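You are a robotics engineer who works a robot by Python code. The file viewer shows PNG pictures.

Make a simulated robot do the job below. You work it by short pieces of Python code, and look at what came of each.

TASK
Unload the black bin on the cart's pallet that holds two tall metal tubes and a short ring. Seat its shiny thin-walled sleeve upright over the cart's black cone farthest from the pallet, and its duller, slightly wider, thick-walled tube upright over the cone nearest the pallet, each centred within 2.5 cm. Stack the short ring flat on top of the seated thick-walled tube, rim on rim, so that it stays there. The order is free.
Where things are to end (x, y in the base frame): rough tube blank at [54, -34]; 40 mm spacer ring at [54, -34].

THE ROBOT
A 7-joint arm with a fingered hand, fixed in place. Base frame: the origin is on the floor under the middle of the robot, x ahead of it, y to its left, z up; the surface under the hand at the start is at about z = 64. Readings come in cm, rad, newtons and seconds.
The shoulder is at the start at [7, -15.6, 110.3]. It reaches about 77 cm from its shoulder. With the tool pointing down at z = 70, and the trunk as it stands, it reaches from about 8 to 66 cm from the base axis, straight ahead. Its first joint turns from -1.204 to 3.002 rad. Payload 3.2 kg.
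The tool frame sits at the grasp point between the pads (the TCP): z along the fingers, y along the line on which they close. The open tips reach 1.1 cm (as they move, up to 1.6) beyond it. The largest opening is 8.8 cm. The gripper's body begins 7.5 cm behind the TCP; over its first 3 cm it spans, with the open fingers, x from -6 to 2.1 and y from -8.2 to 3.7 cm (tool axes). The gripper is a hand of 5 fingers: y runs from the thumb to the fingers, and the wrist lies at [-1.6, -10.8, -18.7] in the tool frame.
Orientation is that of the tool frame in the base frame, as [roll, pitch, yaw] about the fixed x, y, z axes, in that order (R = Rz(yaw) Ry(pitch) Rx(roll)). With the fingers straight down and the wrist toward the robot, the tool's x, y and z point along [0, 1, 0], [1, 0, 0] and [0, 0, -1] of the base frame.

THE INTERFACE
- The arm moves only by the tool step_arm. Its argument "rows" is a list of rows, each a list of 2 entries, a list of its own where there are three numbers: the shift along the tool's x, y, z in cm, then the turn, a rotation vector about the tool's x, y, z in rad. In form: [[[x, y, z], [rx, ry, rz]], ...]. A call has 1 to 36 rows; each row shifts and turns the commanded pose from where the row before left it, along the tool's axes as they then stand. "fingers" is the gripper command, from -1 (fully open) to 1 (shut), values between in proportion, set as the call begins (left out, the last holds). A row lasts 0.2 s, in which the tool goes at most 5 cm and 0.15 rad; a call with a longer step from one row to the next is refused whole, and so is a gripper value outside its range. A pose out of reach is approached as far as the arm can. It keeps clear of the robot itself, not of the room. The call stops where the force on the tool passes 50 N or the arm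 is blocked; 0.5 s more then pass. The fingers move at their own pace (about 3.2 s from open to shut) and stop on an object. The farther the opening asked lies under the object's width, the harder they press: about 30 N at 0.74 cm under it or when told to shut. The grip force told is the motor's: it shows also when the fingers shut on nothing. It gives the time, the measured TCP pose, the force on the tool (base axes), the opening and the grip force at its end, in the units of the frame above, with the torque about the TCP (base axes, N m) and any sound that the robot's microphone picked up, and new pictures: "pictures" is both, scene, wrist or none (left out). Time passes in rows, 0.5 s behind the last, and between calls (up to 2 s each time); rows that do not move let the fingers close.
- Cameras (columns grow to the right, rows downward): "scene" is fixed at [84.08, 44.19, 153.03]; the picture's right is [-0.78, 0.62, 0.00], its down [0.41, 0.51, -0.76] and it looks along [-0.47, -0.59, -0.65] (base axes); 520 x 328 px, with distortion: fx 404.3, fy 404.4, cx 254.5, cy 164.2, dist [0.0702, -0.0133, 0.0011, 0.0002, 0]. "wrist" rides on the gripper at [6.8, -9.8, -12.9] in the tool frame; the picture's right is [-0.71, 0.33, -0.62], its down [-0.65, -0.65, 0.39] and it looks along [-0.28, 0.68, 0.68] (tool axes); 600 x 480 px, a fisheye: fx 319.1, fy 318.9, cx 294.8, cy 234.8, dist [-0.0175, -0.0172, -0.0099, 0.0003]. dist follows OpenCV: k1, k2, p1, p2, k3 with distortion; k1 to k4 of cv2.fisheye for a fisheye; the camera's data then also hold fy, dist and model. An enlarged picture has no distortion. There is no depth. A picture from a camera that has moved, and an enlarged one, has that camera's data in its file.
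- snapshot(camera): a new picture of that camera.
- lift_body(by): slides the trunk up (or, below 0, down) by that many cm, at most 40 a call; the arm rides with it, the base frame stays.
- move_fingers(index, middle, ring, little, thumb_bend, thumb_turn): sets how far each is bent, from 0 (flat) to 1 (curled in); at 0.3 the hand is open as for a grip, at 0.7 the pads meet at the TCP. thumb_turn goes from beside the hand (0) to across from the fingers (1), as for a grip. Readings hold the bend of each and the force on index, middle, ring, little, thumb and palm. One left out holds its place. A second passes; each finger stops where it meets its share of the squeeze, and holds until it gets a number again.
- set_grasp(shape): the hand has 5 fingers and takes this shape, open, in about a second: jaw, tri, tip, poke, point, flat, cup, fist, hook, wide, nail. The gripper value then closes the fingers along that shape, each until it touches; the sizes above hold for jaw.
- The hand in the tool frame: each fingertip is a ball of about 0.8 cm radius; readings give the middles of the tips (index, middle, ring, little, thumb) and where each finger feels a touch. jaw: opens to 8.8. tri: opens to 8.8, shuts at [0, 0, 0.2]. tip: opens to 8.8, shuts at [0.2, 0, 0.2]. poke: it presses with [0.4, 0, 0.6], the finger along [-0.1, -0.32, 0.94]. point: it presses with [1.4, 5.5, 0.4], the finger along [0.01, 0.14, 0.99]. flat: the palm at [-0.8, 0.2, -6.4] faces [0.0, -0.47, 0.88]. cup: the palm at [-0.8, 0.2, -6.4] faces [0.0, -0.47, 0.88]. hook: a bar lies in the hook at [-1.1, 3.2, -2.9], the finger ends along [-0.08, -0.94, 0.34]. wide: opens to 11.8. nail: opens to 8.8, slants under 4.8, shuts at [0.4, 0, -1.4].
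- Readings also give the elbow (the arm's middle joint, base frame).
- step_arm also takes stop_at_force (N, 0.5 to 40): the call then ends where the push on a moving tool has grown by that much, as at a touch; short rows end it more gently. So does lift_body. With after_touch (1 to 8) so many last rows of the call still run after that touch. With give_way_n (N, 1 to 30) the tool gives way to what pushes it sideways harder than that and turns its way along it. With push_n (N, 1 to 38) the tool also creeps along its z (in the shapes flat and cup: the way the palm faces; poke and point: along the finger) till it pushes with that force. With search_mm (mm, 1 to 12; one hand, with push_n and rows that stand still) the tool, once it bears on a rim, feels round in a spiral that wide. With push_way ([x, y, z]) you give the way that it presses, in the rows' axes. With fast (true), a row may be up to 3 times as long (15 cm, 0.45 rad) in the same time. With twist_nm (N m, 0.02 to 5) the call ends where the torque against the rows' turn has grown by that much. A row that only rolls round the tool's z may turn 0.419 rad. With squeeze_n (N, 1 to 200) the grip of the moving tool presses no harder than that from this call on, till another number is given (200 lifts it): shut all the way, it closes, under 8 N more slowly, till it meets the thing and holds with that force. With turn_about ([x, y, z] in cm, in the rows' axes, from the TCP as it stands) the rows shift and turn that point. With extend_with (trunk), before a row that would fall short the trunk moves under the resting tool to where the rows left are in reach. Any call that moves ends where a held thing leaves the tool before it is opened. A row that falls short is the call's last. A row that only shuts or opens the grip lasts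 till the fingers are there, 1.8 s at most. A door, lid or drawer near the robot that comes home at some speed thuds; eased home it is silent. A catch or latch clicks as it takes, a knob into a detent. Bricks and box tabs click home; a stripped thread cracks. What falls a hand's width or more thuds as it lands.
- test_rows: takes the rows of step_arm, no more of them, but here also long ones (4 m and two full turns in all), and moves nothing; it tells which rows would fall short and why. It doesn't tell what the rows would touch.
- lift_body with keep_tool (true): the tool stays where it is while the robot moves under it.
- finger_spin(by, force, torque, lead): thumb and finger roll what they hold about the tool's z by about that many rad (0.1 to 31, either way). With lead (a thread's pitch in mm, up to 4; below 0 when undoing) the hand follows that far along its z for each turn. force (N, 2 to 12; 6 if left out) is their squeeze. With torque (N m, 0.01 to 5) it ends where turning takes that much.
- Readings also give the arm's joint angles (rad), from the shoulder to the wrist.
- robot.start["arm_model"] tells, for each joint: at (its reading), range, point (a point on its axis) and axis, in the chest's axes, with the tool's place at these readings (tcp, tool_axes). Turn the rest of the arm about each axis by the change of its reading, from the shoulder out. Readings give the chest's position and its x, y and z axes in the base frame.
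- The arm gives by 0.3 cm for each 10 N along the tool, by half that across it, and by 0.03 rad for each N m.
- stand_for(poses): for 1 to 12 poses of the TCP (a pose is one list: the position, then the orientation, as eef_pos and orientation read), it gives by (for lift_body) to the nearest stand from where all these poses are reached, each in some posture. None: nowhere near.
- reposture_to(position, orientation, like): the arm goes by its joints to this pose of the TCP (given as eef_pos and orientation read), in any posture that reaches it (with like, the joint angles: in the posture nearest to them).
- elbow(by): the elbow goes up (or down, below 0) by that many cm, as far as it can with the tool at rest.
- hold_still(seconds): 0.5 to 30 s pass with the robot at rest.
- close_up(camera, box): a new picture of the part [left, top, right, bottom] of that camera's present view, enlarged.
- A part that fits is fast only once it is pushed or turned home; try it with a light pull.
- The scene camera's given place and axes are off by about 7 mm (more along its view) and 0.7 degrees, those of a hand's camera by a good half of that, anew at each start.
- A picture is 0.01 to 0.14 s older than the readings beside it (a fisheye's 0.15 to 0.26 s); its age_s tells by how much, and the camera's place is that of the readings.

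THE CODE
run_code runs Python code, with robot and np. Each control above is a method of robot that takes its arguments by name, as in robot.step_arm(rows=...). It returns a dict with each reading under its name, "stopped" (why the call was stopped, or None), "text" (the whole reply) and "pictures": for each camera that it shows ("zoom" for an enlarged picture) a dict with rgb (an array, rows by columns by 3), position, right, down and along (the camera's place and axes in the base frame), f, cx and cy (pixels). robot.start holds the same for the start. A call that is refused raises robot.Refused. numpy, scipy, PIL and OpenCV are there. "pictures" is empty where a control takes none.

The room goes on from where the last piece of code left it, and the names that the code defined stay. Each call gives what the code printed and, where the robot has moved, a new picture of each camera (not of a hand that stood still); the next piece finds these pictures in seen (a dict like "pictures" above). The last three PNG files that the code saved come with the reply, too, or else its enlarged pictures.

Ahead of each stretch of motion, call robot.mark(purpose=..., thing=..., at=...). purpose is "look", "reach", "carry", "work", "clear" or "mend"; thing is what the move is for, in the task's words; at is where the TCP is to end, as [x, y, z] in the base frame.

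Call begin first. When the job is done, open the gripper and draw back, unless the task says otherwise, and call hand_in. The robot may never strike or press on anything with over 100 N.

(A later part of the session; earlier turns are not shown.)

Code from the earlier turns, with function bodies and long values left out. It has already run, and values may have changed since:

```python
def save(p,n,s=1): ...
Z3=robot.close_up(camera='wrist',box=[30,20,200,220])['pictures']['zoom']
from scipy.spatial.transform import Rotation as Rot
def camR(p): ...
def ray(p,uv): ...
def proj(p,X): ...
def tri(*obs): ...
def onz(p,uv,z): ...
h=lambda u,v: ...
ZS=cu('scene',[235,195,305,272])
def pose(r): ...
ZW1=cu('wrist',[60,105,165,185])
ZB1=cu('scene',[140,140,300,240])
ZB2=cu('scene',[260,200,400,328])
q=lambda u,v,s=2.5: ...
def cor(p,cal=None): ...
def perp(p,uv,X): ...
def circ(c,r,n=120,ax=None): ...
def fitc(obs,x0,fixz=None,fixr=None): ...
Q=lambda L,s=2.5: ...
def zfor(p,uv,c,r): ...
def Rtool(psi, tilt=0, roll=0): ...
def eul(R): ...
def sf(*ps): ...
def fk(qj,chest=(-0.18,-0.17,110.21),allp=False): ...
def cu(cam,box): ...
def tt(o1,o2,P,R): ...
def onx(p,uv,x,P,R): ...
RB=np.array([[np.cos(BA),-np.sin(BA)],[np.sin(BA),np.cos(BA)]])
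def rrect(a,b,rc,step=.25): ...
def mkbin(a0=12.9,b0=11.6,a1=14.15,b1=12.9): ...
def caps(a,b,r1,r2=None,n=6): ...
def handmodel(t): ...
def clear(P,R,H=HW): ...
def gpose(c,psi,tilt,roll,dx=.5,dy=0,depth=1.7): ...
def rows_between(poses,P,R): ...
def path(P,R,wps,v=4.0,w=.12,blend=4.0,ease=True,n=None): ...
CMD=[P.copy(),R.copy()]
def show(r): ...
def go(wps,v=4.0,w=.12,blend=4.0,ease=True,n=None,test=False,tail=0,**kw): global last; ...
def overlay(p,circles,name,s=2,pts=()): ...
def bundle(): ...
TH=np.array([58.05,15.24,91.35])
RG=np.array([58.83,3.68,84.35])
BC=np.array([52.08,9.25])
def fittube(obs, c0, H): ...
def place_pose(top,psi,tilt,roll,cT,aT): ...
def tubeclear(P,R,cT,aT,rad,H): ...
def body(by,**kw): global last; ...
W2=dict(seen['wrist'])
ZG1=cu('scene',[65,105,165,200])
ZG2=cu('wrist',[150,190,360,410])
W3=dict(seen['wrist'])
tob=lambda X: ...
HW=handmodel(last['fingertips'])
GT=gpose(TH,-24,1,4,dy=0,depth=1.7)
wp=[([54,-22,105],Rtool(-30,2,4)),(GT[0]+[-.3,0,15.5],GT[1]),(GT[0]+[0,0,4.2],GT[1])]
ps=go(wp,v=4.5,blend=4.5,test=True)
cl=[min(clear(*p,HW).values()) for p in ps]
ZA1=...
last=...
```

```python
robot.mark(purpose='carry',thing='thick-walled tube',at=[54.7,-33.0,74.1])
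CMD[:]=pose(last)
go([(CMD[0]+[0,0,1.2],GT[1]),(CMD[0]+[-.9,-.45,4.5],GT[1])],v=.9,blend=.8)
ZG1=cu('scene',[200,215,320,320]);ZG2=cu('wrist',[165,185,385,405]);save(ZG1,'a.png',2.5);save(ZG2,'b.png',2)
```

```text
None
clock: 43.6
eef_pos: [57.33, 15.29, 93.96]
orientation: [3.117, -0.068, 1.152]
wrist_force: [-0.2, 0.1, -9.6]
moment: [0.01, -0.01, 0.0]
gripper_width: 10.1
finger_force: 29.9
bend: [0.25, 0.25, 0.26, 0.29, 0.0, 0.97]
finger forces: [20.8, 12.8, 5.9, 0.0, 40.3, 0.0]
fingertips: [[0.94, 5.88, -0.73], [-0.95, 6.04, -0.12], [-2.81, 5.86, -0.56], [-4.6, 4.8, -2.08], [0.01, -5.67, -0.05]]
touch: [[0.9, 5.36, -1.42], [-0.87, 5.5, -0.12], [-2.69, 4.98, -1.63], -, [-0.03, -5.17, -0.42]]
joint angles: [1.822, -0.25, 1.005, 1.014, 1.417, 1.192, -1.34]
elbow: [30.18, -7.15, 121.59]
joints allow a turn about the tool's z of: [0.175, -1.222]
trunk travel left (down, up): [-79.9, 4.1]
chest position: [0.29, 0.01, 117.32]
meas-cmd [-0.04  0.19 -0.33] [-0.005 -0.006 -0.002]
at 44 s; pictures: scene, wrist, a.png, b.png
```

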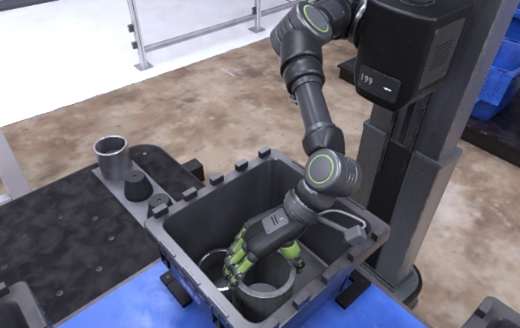

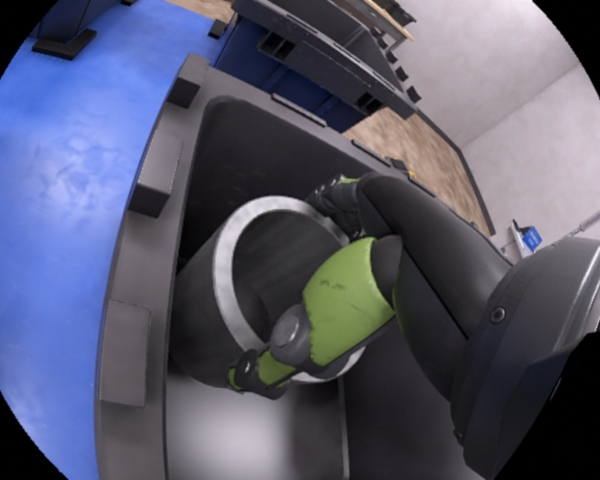

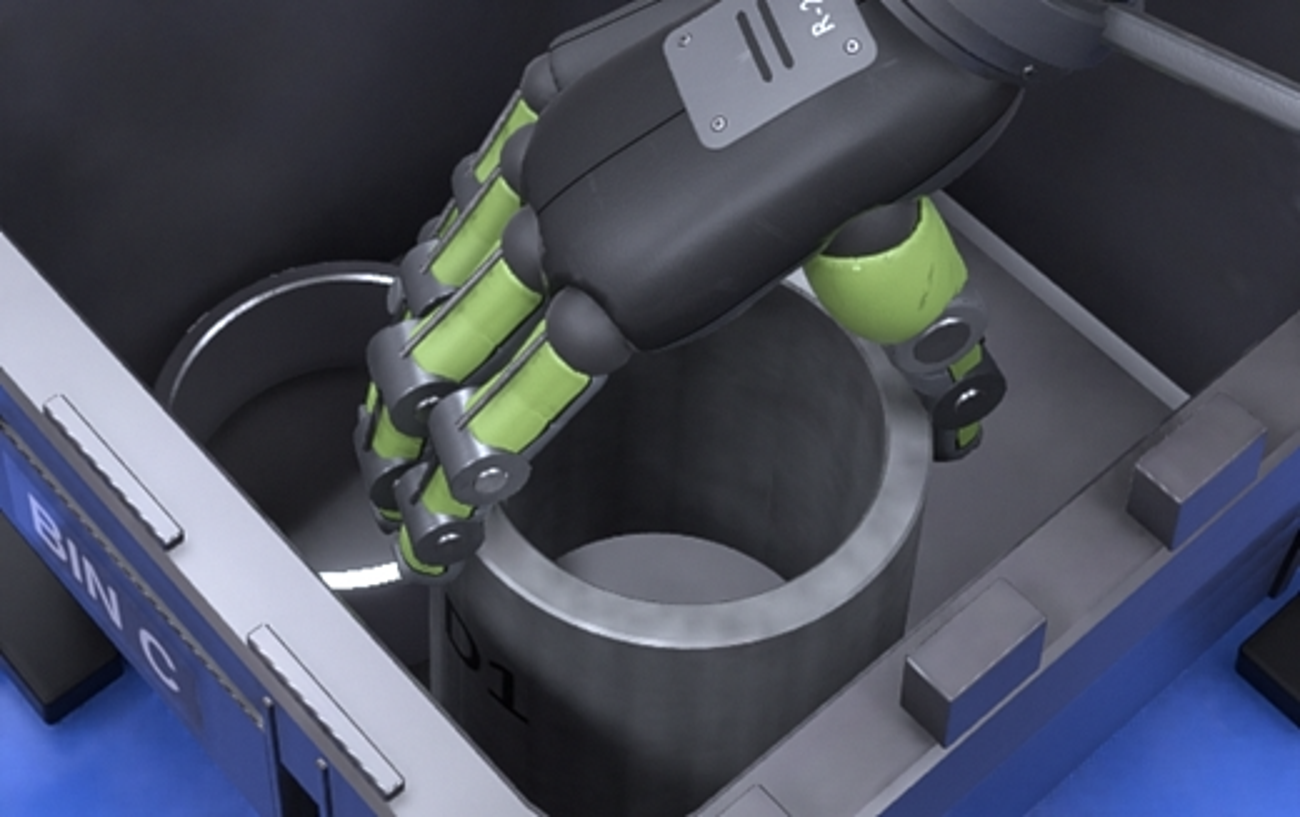

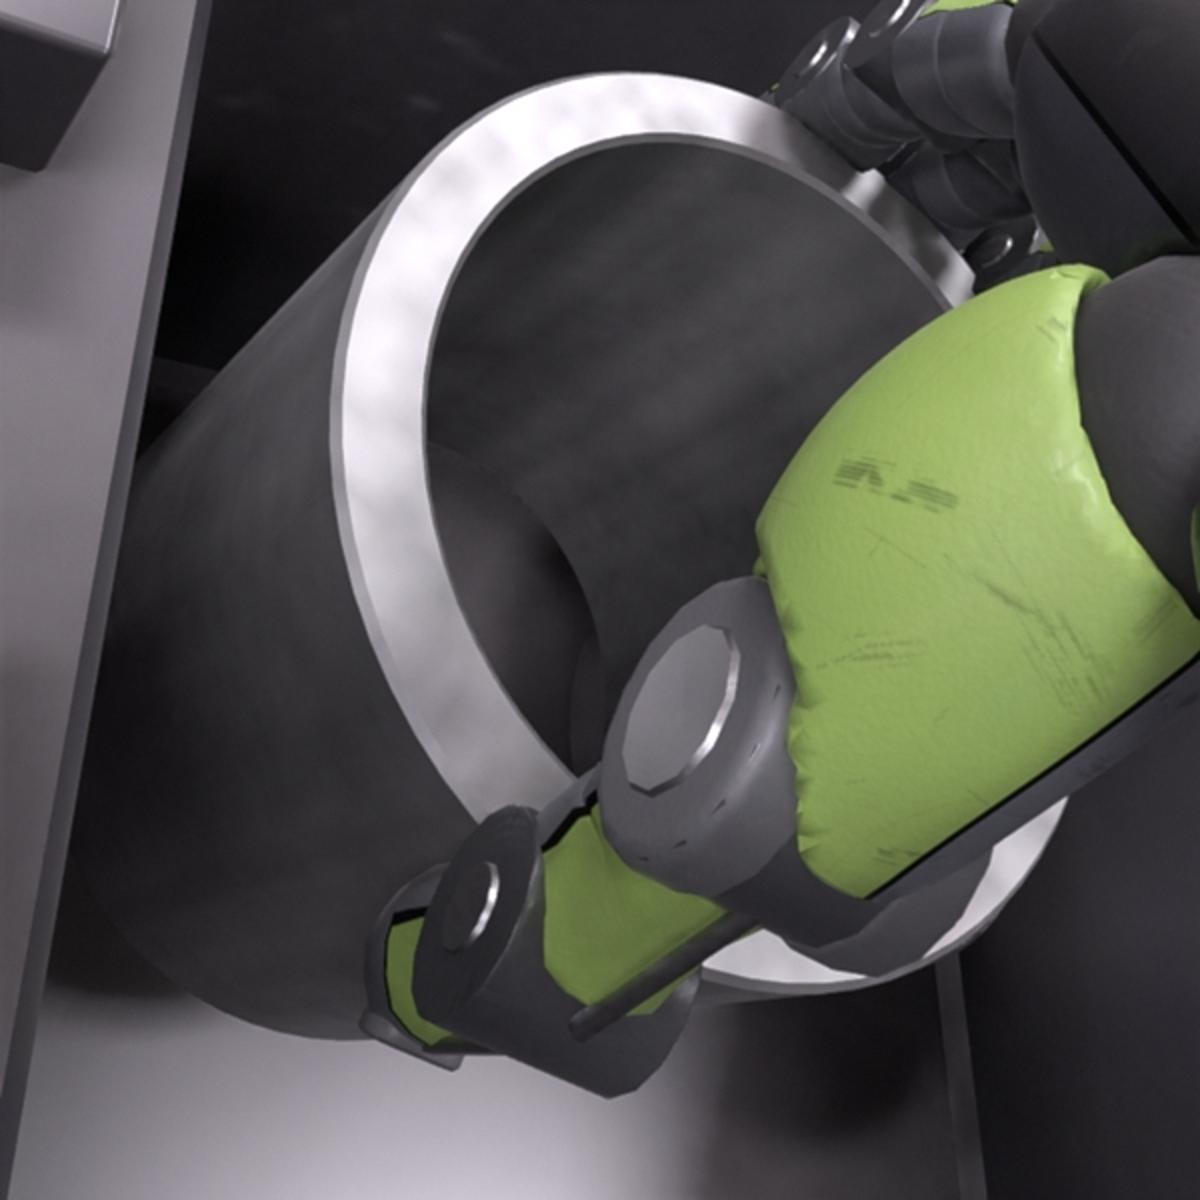

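```python
c,ax,res=fittube([(ZG2,Q([(668,142),(427,420),(948,312),(578,775),(470,630)],2),4.4,.1),(ZG2,Q([(630,71),(329,430),(470,820),(790,995),(1067,800)],2),5.4,.1),(ZG2,Q([(430,443),(605,700),(555,540)],2),4.4,10.9),(ZG2,Q([(340,1041),(200,1000)],2),5.4,10.9)],TH+[-.9,-.4,4.2],11)
print(c,ax,res)
Pm,Rm=pose(last);cT=(c-Pm)@Rm;aT=ax@Rm;print(cT,aT,GT[1].T@[0,0,1])
CN=np.array([54.55,-33.5])
PN=place_pose([*CN,75.5],-24,1,4,cT,aT);print(PN[0],eul(PN[1]))
wp=[([55,11.5,113],PN[1]),([54,-14,113],PN[1]),([PN[0][0],PN[0][1]+1,103],PN[1]),(PN[0]+[0,0,9.5],PN[1])]
print(robot.test_rows(rows=rows_between(wp+[PN],*CMD))['text'])
ps=go(wp,v=3.4,blend=4,test=True)
cl=[min(min(clear(*p).values()),round(tubeclear(*p,cT,aT,5.4,11),1)) for p in ps];print(np.array(cl))
```

```text
[57.418 14.847 95.274] [-0.03   0.007  1.   ] [-0.011 -0.019  0.044 -0.036  0.025  0.002  0.003  0.04   0.006 -0.015 -0.036 -0.002 -0.012 -0.016 -0.018]
[-0.279  0.293 -1.329] [ 0.062 -0.006 -0.998] [ 0.07   0.017 -0.997]
[ 54.422 -33.048  74.193] [-3.1356622494762876, -0.06248330455325313, 1.1515892613601144]
every row is in reach
fingertips at the last pose, as now bent (base frame): [[60.5, -34.6, 74.9], [59.8, -36.3, 74.2], [58.9, -37.9, 74.5], [57.2, -39.3, 76.0], [49.5, -30.7, 74.1]]
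28 every row is in reach
fingertips at the last pose, as now bent (base frame): [[60.4, -34.6, 84.4], [59.7, -36.3, 83.7], [58.8, -37.9, 84.0], [57.1, -39.2, 85.5], [49.4, -30.6, 83.6]]
[ 1.6  2.   2.7  3.6  4.5  5.4  6.8  7.8  5.4  3.8  3.8  3.8  3.8  3.8  5.1  7.3  9.8 12.6 15.6 18.5 20.4 19.5 17.6 16.1 15.1 14.6 14.5 14.5]
at 44 s; pictures: scene, wrist
```

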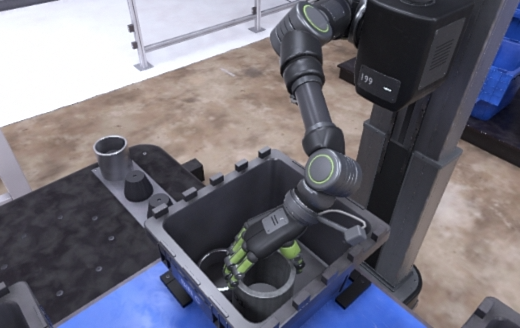

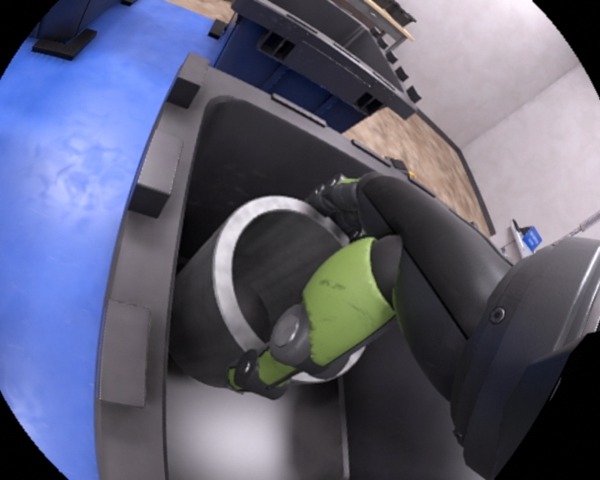

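```python
robot.mark(purpose='carry',thing='thick-walled tube',at=PN[0].tolist())
go(wp,v=3.4,blend=4)
ZG1=cu('scene',[105,125,205,230]);ZG2=cu('wrist',[135,185,385,420]);save(ZG1,'a.png',2.5);save(ZG2,'b.png',2)
```

```text
None
clock: 50.3
eef_pos: [54.71, -33.0, 83.68]
orientation: [3.14, -0.062, 1.153]
wrist_force: [0.1, 0.0, -8.3]
moment: [0.04, -0.01, -0.02]
gripper_width: 9.96
finger_force: 30.0
bend: [0.25, 0.26, 0.28, 0.29, 0.0, 0.97]
finger forces: [22.9, 14.7, 7.2, 0.0, 45.0, 0.0]
fingertips: [[0.95, 5.83, -0.58], [-0.98, 5.85, -0.05], [-2.75, 5.72, -0.39], [-4.64, 4.8, -1.96], [0.09, -5.77, -0.05]]
touch: [[0.84, 5.36, -1.32], [-0.94, 5.38, -0.17], [-2.72, 4.84, -1.61], -, [0.09, -5.2, -0.62]]
joint angles: [1.878, 1.154, 0.705, 1.616, 0.918, 0.607, -1.766]
elbow: [18.61, -37.39, 119.12]
joints allow a turn about the tool's z of: [1.745, -0.349]
trunk travel left (down, up): [-79.9, 4.1]
chest position: [0.33, -0.27, 117.29]
meas-cmd [ 0.288  0.048 -0.013] [-0.003 -0.007  0.001]
at 50 s; pictures: scene, wrist, a.png, b.png
```

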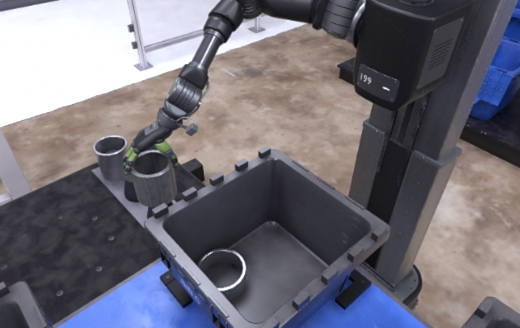

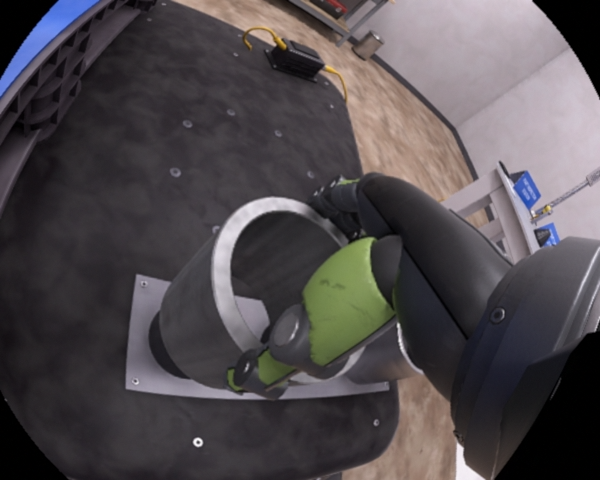

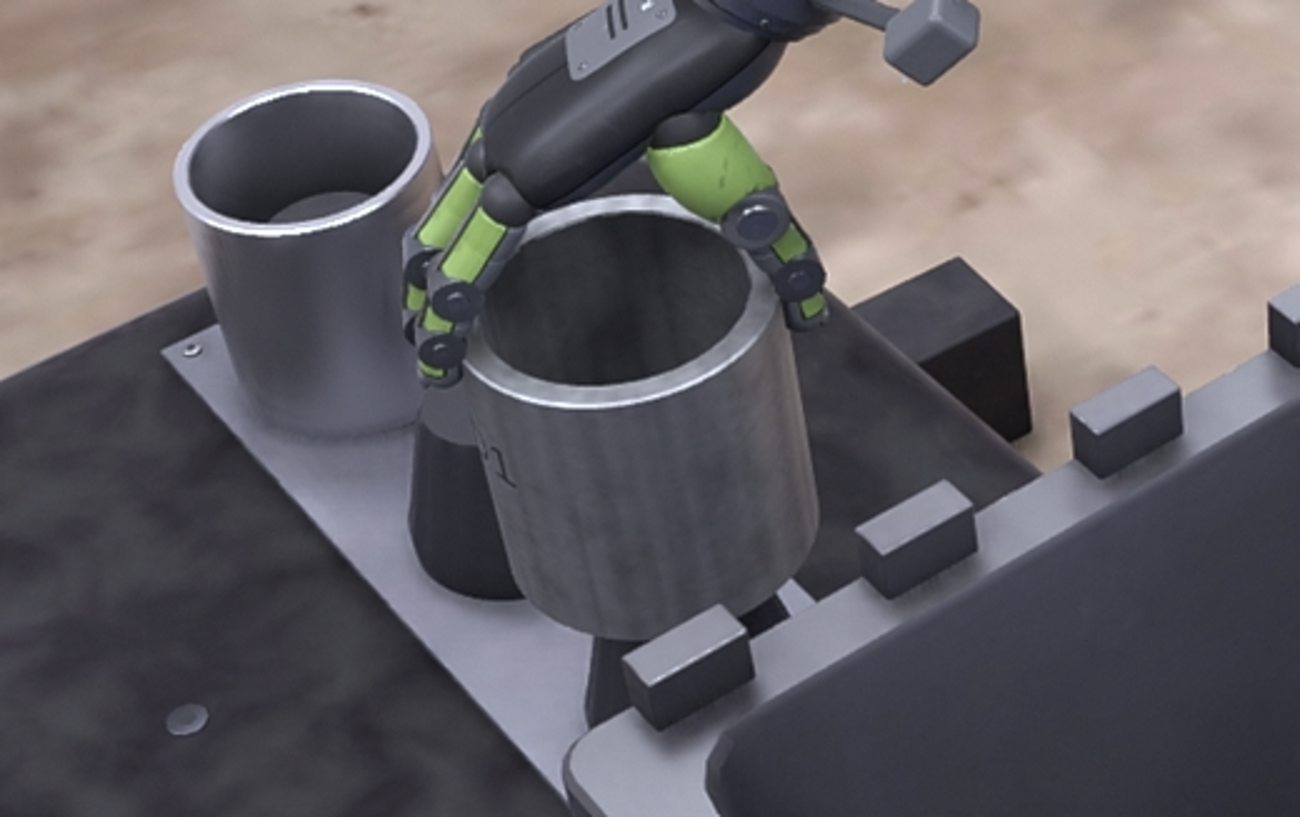

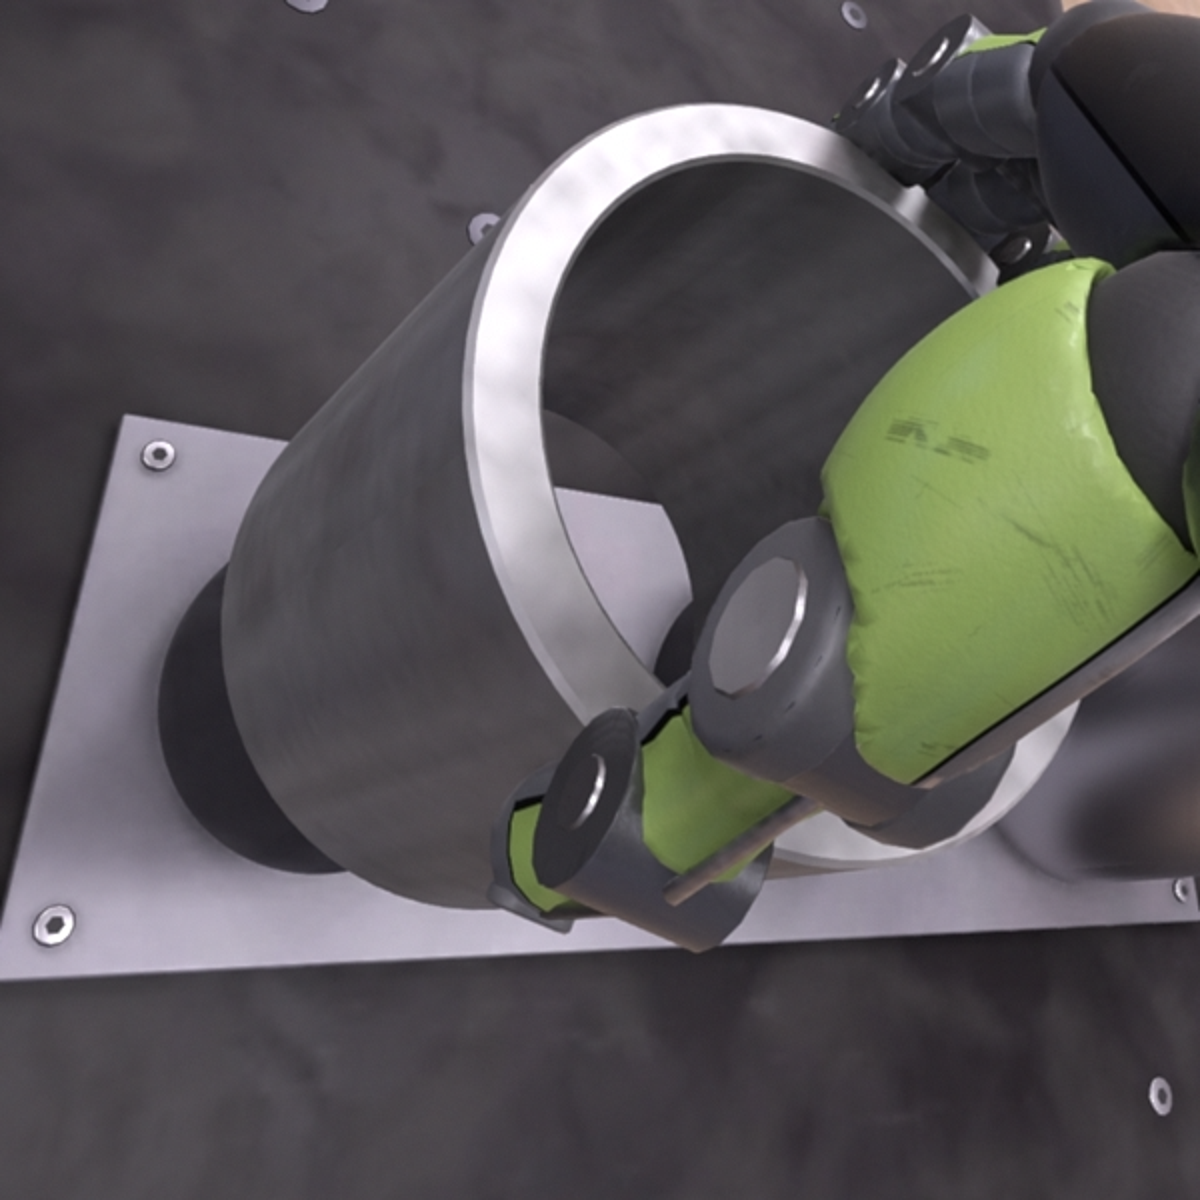

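```python
c,ax,res=fittube([(ZG2,Q([(738,162),(542,385),(977,298),(666,686),(575,555)],2),4.4,.1),(ZG2,Q([(712,103),(462,395),(584,727),(850,868),(1079,702)],2),5.4,.1),(ZG2,Q([(544,409),(693,598),(662,506)],2),4.4,10.9),(ZG2,Q([(220,630),(346,869),(480,910),(240,525)],2),5.4,10.9)],[54.6,-33.5,85],11)
print(c,ax,res,'bottom',c-11*ax)
cb=fitc([(ZG2,Q([(158,705),(228,563),(315,874),(200,822)],2))],[54.5,-33.5,65,4.3],fixz=64.6);print(cb)
Pm,Rm=pose(last);bT=(c-11*ax-Pm)@Rm
d=cb[0][:2]-(c-11*ax)[:2];print(d)
Rn=Rot.from_rotvec(np.cross(ax,[0,0,1])).as_matrix()@CMD[1]
p1=CMD[0]+CMD[1]@bT-Rn@bT+[d[0],d[1],0];dz=(c-11*ax)[2]-64.15
if np.abs(d).max()<1:
    robot.mark(purpose='carry',thing='thick-walled tube',at=(p1-[0,0,dz]).tolist())
    go([(p1-[0,0,2],Rn),(p1-[0,0,dz],Rn)],v=1.0,blend=1,stop_at_force=10,give_way_n=4)
    ZG1=cu('scene',[105,140,205,235]);ZG2=cu('wrist',[115,185,385,430]);save(ZG1,'a.png',2.5);save(ZG2,'b.png',2)
```

```text
[ 54.674 -33.491  84.976] [-0.002  0.006  1.   ] [-0.032  0.001  0.085 -0.015  0.014 -0.014  0.001  0.016 -0.013 -0.016 -0.013 -0.001 -0.007  0.016 -0.007 -0.007 -0.001] bottom [ 54.697 -33.558  73.976]
(array([ 54.711, -33.354,  64.6  ,   4.265]), 0.005)
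[0.014 0.204]
None
clock: 54.7
eef_pos: [54.68, -33.04, 74.21]
orientation: [-3.14, -0.064, 1.15]
wrist_force: [-1.3, -1.2, -3.2]
moment: [0.09, 0.09, -0.06]
gripper_width: 9.96
finger_force: 29.8
bend: [0.24, 0.25, 0.26, 0.29, 0.0, 0.97]
finger forces: [20.5, 11.7, 5.0, 0.0, 40.3, 0.1]
fingertips: [[0.94, 5.97, -0.7], [-1.0, 6.03, -0.07], [-2.83, 5.83, -0.43], [-4.64, 4.8, -1.96], [0.09, -5.71, -0.02]]
touch: [[0.78, 5.21, -1.28], [-0.97, 5.49, -0.07], [-2.77, 4.99, -1.56], -, [0.09, -5.26, -0.45]]
joint angles: [1.539, 0.948, 0.745, 1.346, 0.695, 0.419, -1.436]
elbow: [23.02, -34.56, 114.51]
joints allow a turn about the tool's z of: [1.396, -1.222]
trunk travel left (down, up): [-79.9, 4.1]
chest position: [0.09, -0.27, 117.31]
meas-cmd [ 0.224 -0.137  0.34 ] [-0.006 -0.007 -0.002]
at 55 s; pictures: scene, wrist, a.png, b.png
```

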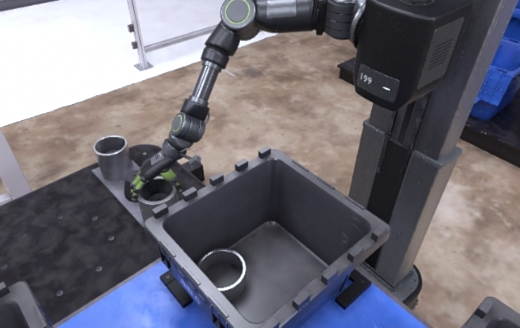

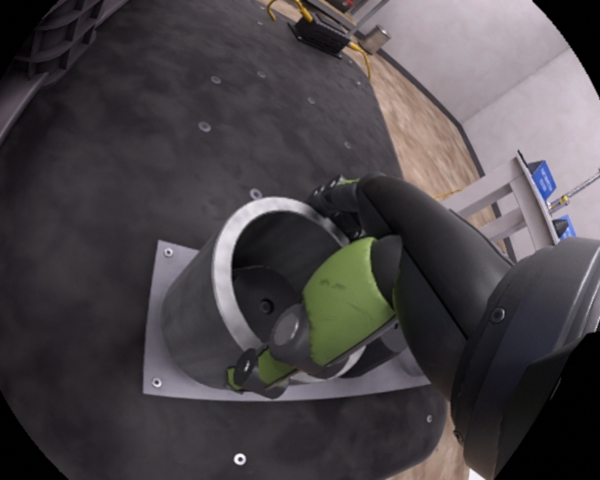

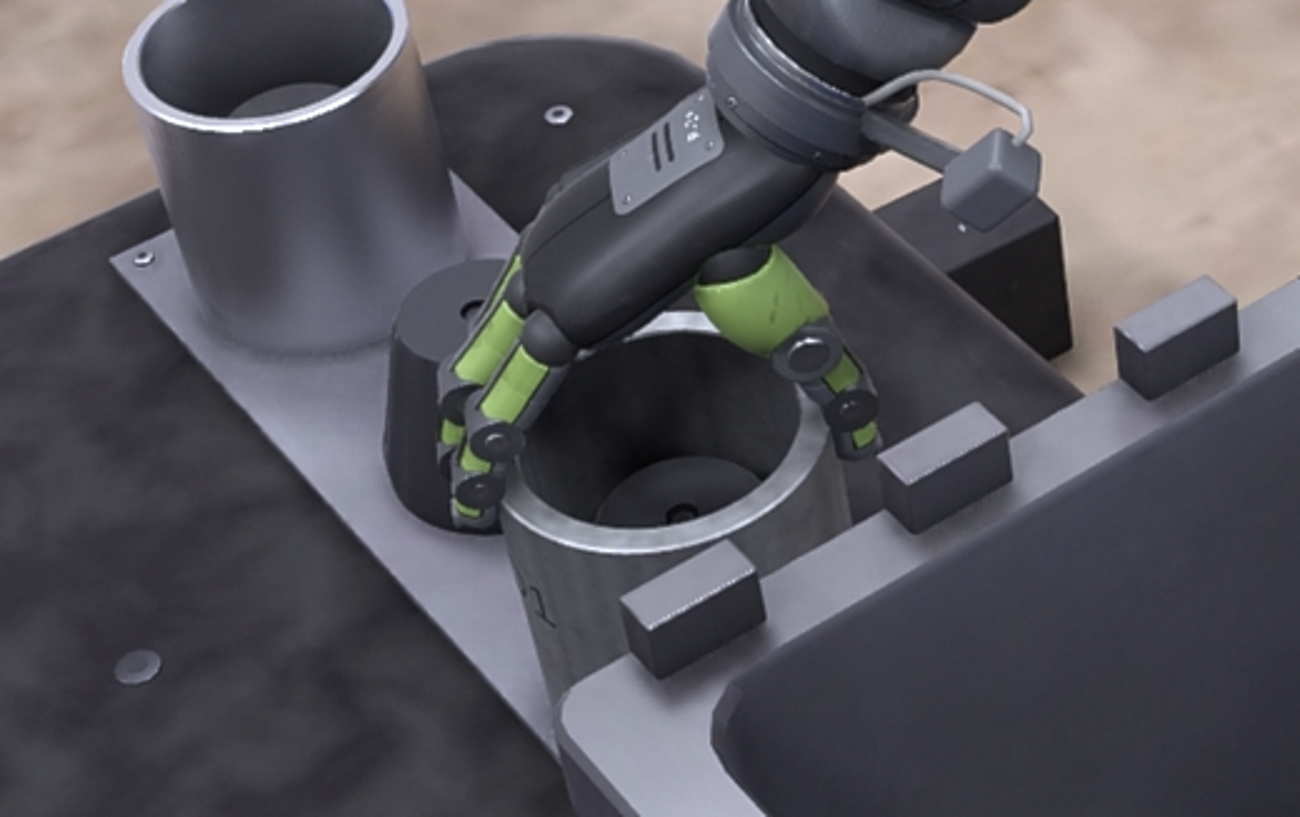

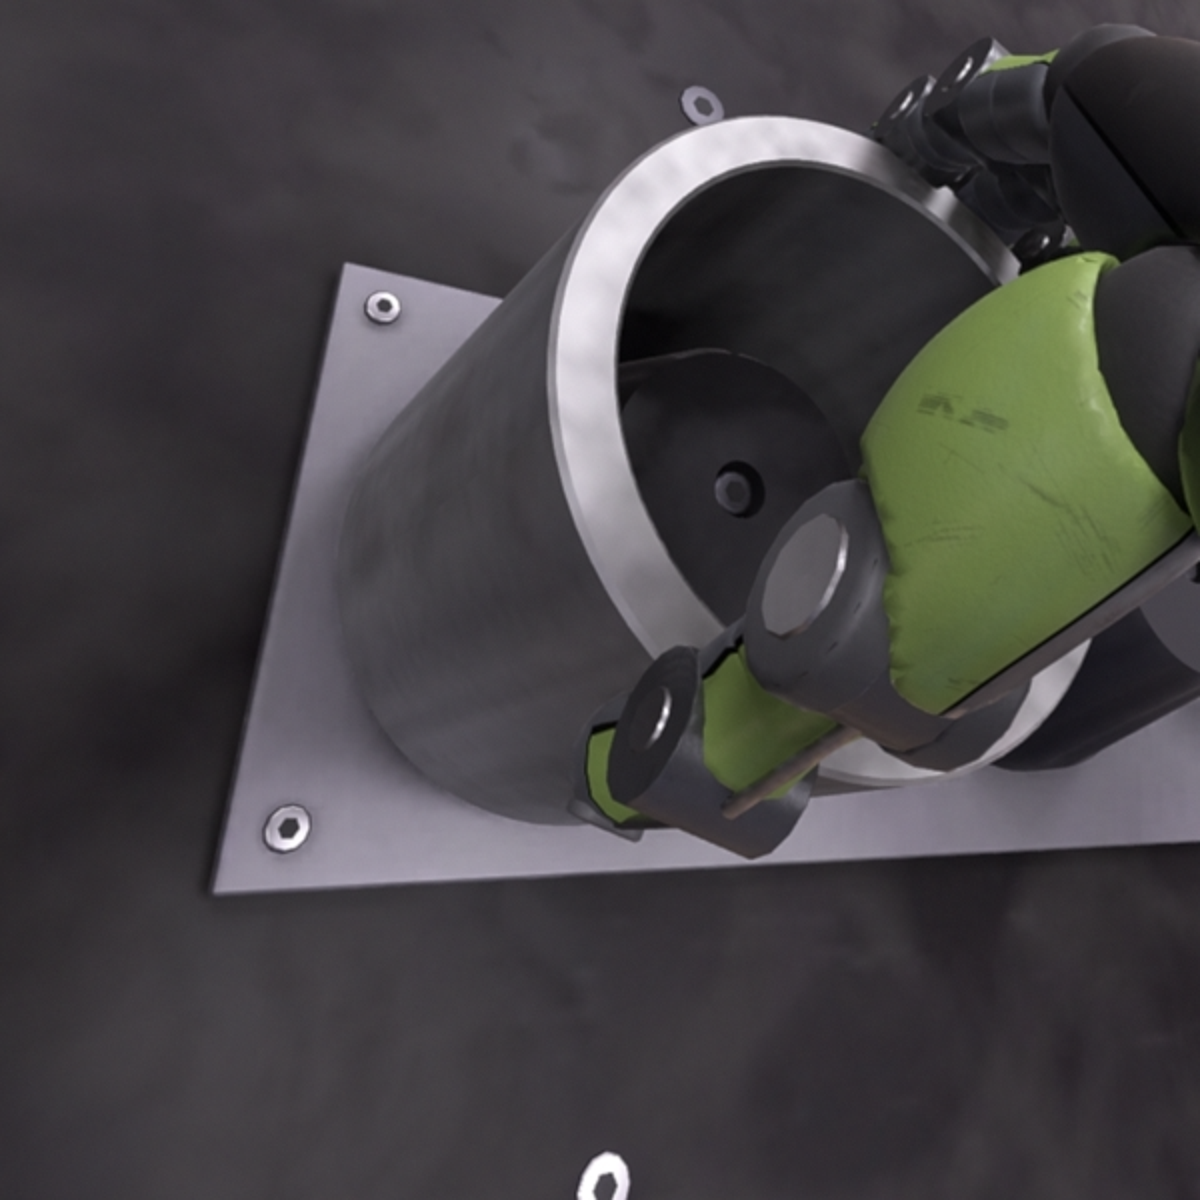

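```python
cTH,aTH,res=fittube([(ZG2,Q([(790,166),(618,365),(1002,285),(727,627),(650,525)],2),4.4,.1),(ZG2,Q([(770,115),(547,375),(654,660),(890,786),(1091,638)],2),5.4,.1),(ZG2,Q([(336,570),(555,824),(420,770)],2),5.4,10.9)],[54.6,-33.5,75.5],11)
print(cTH,aTH,res,onz(cor(ZG2),h(740,489),71.4))
ZR=cu('scene',[185,235,265,305]);overlay(ZR,[(RG-[0,0,.1],4.4),(RG-[0,0,.1],5),(RG-[0,0,4],5)],'a.png',2.5)
TW=np.array([[0.9, 6.45, -1.1], [-0.99, 6.72, -0.6], [-2.83, 6.7, -1.04], [-4.92, 6.01, -3.11], [-0.0, -6.7, -0.4]])
TJ=np.array([[0.9,5,-.1],[-1,5.2,.3],[-2.8,5.1,-.1],[-4.5,4.7,-2],[0,-5.3,.2]])
out=[]
for u in (.0,.2):
  T=TW*(1-u)+TJ*u;H=handmodel(T)
  for psi in range(-60,61,10):
    for tilt in (-5,0,5):
      for roll in (-20,-14,-8,0,5):
        for dx in (0,.5):
          for dy in (-.4,-.2,0):
            g=gpose(RG,psi,tilt,roll,dx=dx,dy=dy,depth=1.6);t=T@g[1].T+g[0]-RG;rad=np.hypot(t[:,0],t[:,1])
            cl=clear(*g,H);out.append((min(min(cl.values()),rad.min()-5.85),u,psi,tilt,roll,dx,dy,cl,rad.round(2),t[:,2].round(2)))
out.sort(key=lambda o:-o[0])
seenp=set()
for o in out:
    if o[2] not in seenp: seenp.add(o[2]);print(o)
```

```text
[ 54.734 -33.374  75.554] [0.    0.005 1.   ] [-0.03  -0.01   0.137 -0.016  0.048 -0.028  0.     0.    -0.022 -0.026  0.01  -0.005  0.023] [[ 54.512 -33.394  71.4  ]]
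(0.0, 0.2, -30, 0, -20, 0.5, -0.4, {'idx': 0.0, 'mid': 0.8, 'rng': 0.4, 'lit': -0.0, 'thumb': 7.0, 'palm': 2.3, 'wring': 8.0, 'wrist': 4.5, 'cam': 0.4}, array([5.99, 6.02, 6.26, 6.16, 6.85]), array([-1.06, -0.87,  0.17,  2.77, -1.34]))
(-0.0, 0.2, -20, 0, -20, 0, -0.4, {'idx': -0.0, 'mid': 0.5, 'rng': 0.7, 'lit': 0.1, 'thumb': 7.6, 'palm': 3.0, 'wring': 8.9, 'wrist': 6.2, 'cam': 1.6}, array([5.87, 6.07, 6.43, 6.42, 6.82]), array([-1.06, -0.87,  0.17,  2.77, -1.34]))
(-0.0, 0.2, -10, 5, -8, 0.5, -0.4, {'idx': -0.0, 'mid': 0.1, 'rng': 0.6, 'lit': 0.5, 'thumb': 6.8, 'palm': 2.0, 'wring': 5.9, 'wrist': 4.6, 'cam': 4.7}, array([5.87, 5.96, 6.24, 6.35, 6.84]), array([-0.3 , -0.49,  0.19,  2.42, -1.88]))
(-0.0, 0.2, 40, 0, -20, 0.5, -0.4, {'idx': 2.2, 'mid': 0.8, 'rng': -0.0, 'lit': -0.0, 'thumb': 1.2, 'palm': 2.7, 'wring': 2.1, 'wrist': 1.1, 'cam': 2.3}, array([5.99, 6.02, 6.26, 6.16, 6.85]), array([-1.06, -0.87,  0.17,  2.77, -1.34]))
(-0.1, 0.2, 0, 5, -20, 0, -0.4, {'idx': 0.1, 'mid': -0.1, 'rng': 0.2, 'lit': 1.3, 'thumb': 5.2, 'palm': 3.4, 'wring': 6.7, 'wrist': 4.2, 'cam': 4.4}, array([5.81, 5.98, 6.26, 6.09, 6.82]), array([-0.53, -0.31,  0.72,  3.25, -1.9 ]))
(-0.1, 0.2, 10, 5, -20, 0.5, -0.4, {'idx': 0.4, 'mid': -0.1, 'rng': -0.1, 'lit': 0.8, 'thumb': 4.5, 'palm': 4.0, 'wring': 5.7, 'wrist': 3.4, 'cam': 4.8}, array([5.93, 5.93, 6.09, 5.81, 6.84]), array([-0.53, -0.31,  0.72,  3.25, -1.9 ]))
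(-0.1, 0.2, 30, 5, -20, 0.5, -0.4, {'idx': 1.5, 'mid': 0.4, 'rng': -0.1, 'lit': 0.3, 'thumb': 2.2, 'palm': 3.0, 'wring': 2.9, 'wrist': 2.0, 'cam': 2.1}, array([5.93, 5.93, 6.09, 5.81, 6.84]), array([-0.53, -0.31,  0.72,  3.25, -1.9 ]))
(-0.1, 0.2, 50, -5, -20, 0.5, -0.4, {'idx': 3.0, 'mid': 1.4, 'rng': 0.3, 'lit': -0.1, 'thumb': 0.4, 'palm': 2.7, 'wring': 1.7, 'wrist': 0.7, 'cam': 2.8}, array([6.02, 6.06, 6.39, 6.47, 6.8 ]), array([-1.6 , -1.43, -0.4 ,  2.25, -0.78]))
(-0.2, 0.2, 20, 5, -20, 0.5, -0.4, {'idx': 0.9, 'mid': 0.1, 'rng': -0.2, 'lit': 0.5, 'thumb': 3.4, 'palm': 4.1, 'wring': 4.3, 'wrist': 2.9, 'cam': 3.2}, array([5.93, 5.93, 6.09, 5.81, 6.84]), array([-0.53, -0.31,  0.72,  3.25, -1.9 ]))
(-0.4, 0.0, -40, 5, -20, 0.5, -0.2, {'idx': 0.1, 'mid': 0.6, 'rng': -0.3, 'lit': -0.4, 'thumb': 6.4, 'palm': 2.2, 'wring': 7.4, 'wrist': 2.4, 'cam': -0.4}, array([6.4 , 6.42, 6.56, 6.19, 6.94]), array([-0.31, -0.12,  0.92,  3.51, -1.81]))
(-0.5, 0.0, 60, -5, -20, 0.5, 0, {'idx': 3.7, 'mid': 1.9, 'rng': 0.6, 'lit': 0.0, 'thumb': -0.3, 'palm': 2.4, 'wring': 0.9, 'wrist': -0.5, 'cam': 3.1}, array([6.71, 6.78, 7.08, 7.08, 6.67]), array([-1.44, -1.29, -0.25,  2.46, -0.64]))
(-0.5, 0.2, -50, 5, -20, 0.5, -0.4, {'idx': 1.0, 'mid': 0.3, 'rng': -0.5, 'lit': -0.3, 'thumb': 5.6, 'palm': 1.9, 'wring': 6.1, 'wrist': 1.5, 'cam': -0.5}, array([5.93, 5.93, 6.09, 5.81, 6.84]), array([-0.53, -0.31,  0.72,  3.25, -1.9 ]))
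(-0.7, 0.0, -60, -5, -20, 0.5, -0.4, {'idx': 0.4, 'mid': -0.7, 'rng': -0.7, 'lit': -0.7, 'thumb': 4.0, 'palm': 1.1, 'wring': 3.8, 'wrist': 3.7, 'cam': -0.3}, array([6.33, 6.38, 6.69, 6.72, 7.07]), array([-1.44, -1.29, -0.25,  2.46, -0.64]))
at 55 s; pictures: a.png
```

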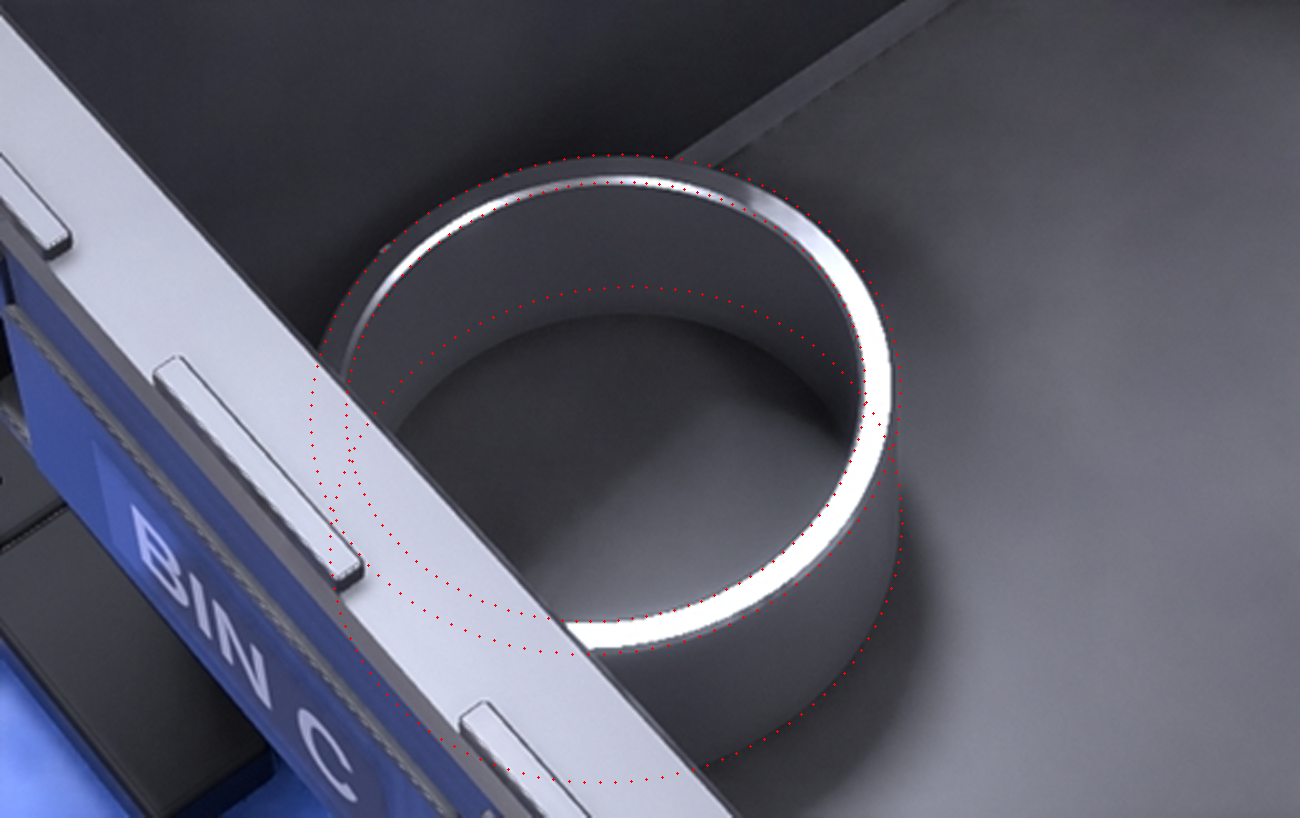

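```python
TC=TW.copy();TC[2]=[-2.8,0,-2];TC[3]=[-4.4,0.2,-3];HC=handmodel(TC);HW=handmodel(TW)
out=[]
for psi in range(-50,-25,2):
  for tilt in (0,3):
    for roll in (-12,-8,-4,0):
      for dx in (0,.2):
        for dy in (-.3,-.2,-.1):
            g=gpose(RG,psi,tilt,roll,dx=dx,dy=dy,depth=1.7);t=TC@g[1].T+g[0]-RG;rad=np.hypot(t[:,0],t[:,1])
            cl=clear(*g,HC);out.append((min(min(cl['idx'],cl['mid']),cl['lit']-.3,cl['palm']-.3,cl['rng']-.3,rad[[0,1,4]].min()-5.85),psi,tilt,roll,dx,dy,cl,rad.round(2),t[:,2].round(2)))
out.sort(key=lambda o:-o[0])
for o in out[:10]:print(o)
GR=gpose(RG,-38,0,-8,dx=.1,dy=-.2,depth=1.7)
pre=GR[0]+[-.6,1.6,4.5];print(clear(pre,GR[1],HW))
wp=[(CMD[0]+[0,0,9],CMD[1]),([54.5,-21,106],Rtool(-30,0,-2)),(pre+[-1.2,1.2,18.5],GR[1]),(pre,GR[1])]
print(robot.test_rows(rows=rows_between(wp+[GR],*CMD))['text'])
ps=go(wp,v=4.5,blend=4.5,test=True);print([min(clear(*p,HW).values()) for p in ps])
w=GR[0]+GR[1]@[-1.6,-10.8,-18.7];print(w,np.linalg.norm(w-[6.95,-15.55,117.3]))
```

```text
(np.float64(0.36651575239457657), -38, 3, -8, 0.2, -0.3, {'idx': 0.4, 'mid': 0.4, 'rng': 2.9, 'lit': 1.8, 'thumb': 7.8, 'palm': 1.9, 'wring': 8.7, 'wrist': 6.2, 'cam': 2.0}, array([6.22, 6.41, 2.33, 3.75, 7.02]), array([-0.4 , -0.62,  0.67,  1.89, -1.66]))
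(np.float64(0.3492998105326315), -38, 3, -4, 0.2, -0.3, {'idx': 0.4, 'mid': 0.4, 'rng': 2.5, 'lit': 1.3, 'thumb': 8.1, 'palm': 1.4, 'wring': 8.0, 'wrist': 7.2, 'cam': 2.8}, array([6.2 , 6.42, 2.49, 3.99, 7.02]), array([-0.33, -0.68,  0.49,  1.61, -1.65]))
(np.float64(0.3322389806661219), -38, 3, 0, 0.2, -0.3, {'idx': 0.5, 'mid': 0.4, 'rng': 2.1, 'lit': 0.9, 'thumb': 8.1, 'palm': 1.0, 'wring': 7.2, 'wrist': 6.7, 'cam': 3.5}, array([6.18, 6.43, 2.63, 4.21, 7.01]), array([-0.26, -0.75,  0.3 ,  1.31, -1.65]))
(np.float64(0.3322389806661121), -36, 3, 0, 0.2, -0.3, {'idx': 0.4, 'mid': 0.5, 'rng': 2.1, 'lit': 0.8, 'thumb': 8.0, 'palm': 0.9, 'wring': 7.0, 'wrist': 6.5, 'cam': 3.7}, array([6.18, 6.43, 2.63, 4.21, 7.01]), array([-0.26, -0.75,  0.3 ,  1.31, -1.65]))
(np.float64(0.3295902316092505), -36, 3, -8, 0, -0.3, {'idx': 0.4, 'mid': 0.4, 'rng': 2.7, 'lit': 1.6, 'thumb': 8.0, 'palm': 1.7, 'wring': 8.3, 'wrist': 6.7, 'cam': 2.3}, array([6.18, 6.44, 2.53, 3.95, 7.01]), array([-0.4 , -0.62,  0.67,  1.89, -1.66]))
(np.float64(0.31453584905862453), -36, 3, -4, 0, -0.3, {'idx': 0.4, 'mid': 0.4, 'rng': 2.3, 'lit': 1.1, 'thumb': 8.2, 'palm': 1.2, 'wring': 7.6, 'wrist': 7.2, 'cam': 3.0}, array([6.16, 6.45, 2.69, 4.19, 7.01]), array([-0.33, -0.68,  0.49,  1.61, -1.65]))
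(0.3, -40, 0, -12, 0.2, -0.3, {'idx': 0.3, 'mid': 0.3, 'rng': 3.0, 'lit': 2.0, 'thumb': 7.0, 'palm': 2.1, 'wring': 8.1, 'wrist': 5.8, 'cam': 1.7}, array([6.29, 6.45, 2.14, 3.48, 7.01]), array([-0.81, -0.91,  0.84,  2.15, -1.31]))
(0.3, -40, 3, -12, 0.2, -0.3, {'idx': 0.4, 'mid': 0.3, 'rng': 3.3, 'lit': 2.3, 'thumb': 7.3, 'palm': 2.4, 'wring': 8.6, 'wrist': 5.0, 'cam': 1.2}, array([6.23, 6.4 , 2.17, 3.49, 7.02]), array([-0.47, -0.56,  0.83,  2.15, -1.66]))
(0.3, -40, 3, -12, 0.2, -0.2, {'idx': 0.3, 'mid': 0.3, 'rng': 3.2, 'lit': 2.2, 'thumb': 7.2, 'palm': 2.3, 'wring': 8.6, 'wrist': 5.1, 'cam': 1.3}, array([6.33, 6.5 , 2.15, 3.49, 6.92]), array([-0.47, -0.56,  0.83,  2.15, -1.66]))
(0.3, -40, 3, -8, 0.2, -0.3, {'idx': 0.5, 'mid': 0.3, 'rng': 2.9, 'lit': 1.9, 'thumb': 7.6, 'palm': 1.9, 'wring': 8.9, 'wrist': 5.9, 'cam': 1.9}, array([6.22, 6.41, 2.33, 3.75, 7.02]), array([-0.4 , -0.62,  0.67,  1.89, -1.66]))
{'idx': 1.2, 'mid': 2.2, 'rng': 1.0, 'lit': 0.3, 'thumb': 8.4, 'palm': 3.5, 'wring': 9.5, 'wrist': 7.6, 'cam': 1.8}
every row is in reach
fingertips at the last pose, as now bent (base frame): [[64.2, 1.1, 83.1], [63.1, -0.5, 82.8], [61.8, -1.9, 83.4], [60.1, -2.4, 85.1], [54.5, 7.5, 82.4]]
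22 every row is in reach
fingertips at the last pose, as now bent (base frame): [[63.6, 2.7, 87.6], [62.4, 1.1, 87.2], [61.1, -0.2, 87.9], [59.4, -0.8, 89.6], [53.9, 9.1, 86.9]]
[16.6, 15.7, 14.7, 13.3, 12.0, 11.4, 12.0, 13.8, 12.7, 10.9, 8.1, 6.0, 5.9, 6.3, 6.1, 6.6, 5.0, 2.7, 1.3, 0.8, 0.5, 0.3]
[ 50.85   11.333 101.391] 53.87999339895404
at 55 s; pictures: scene, wrist
```

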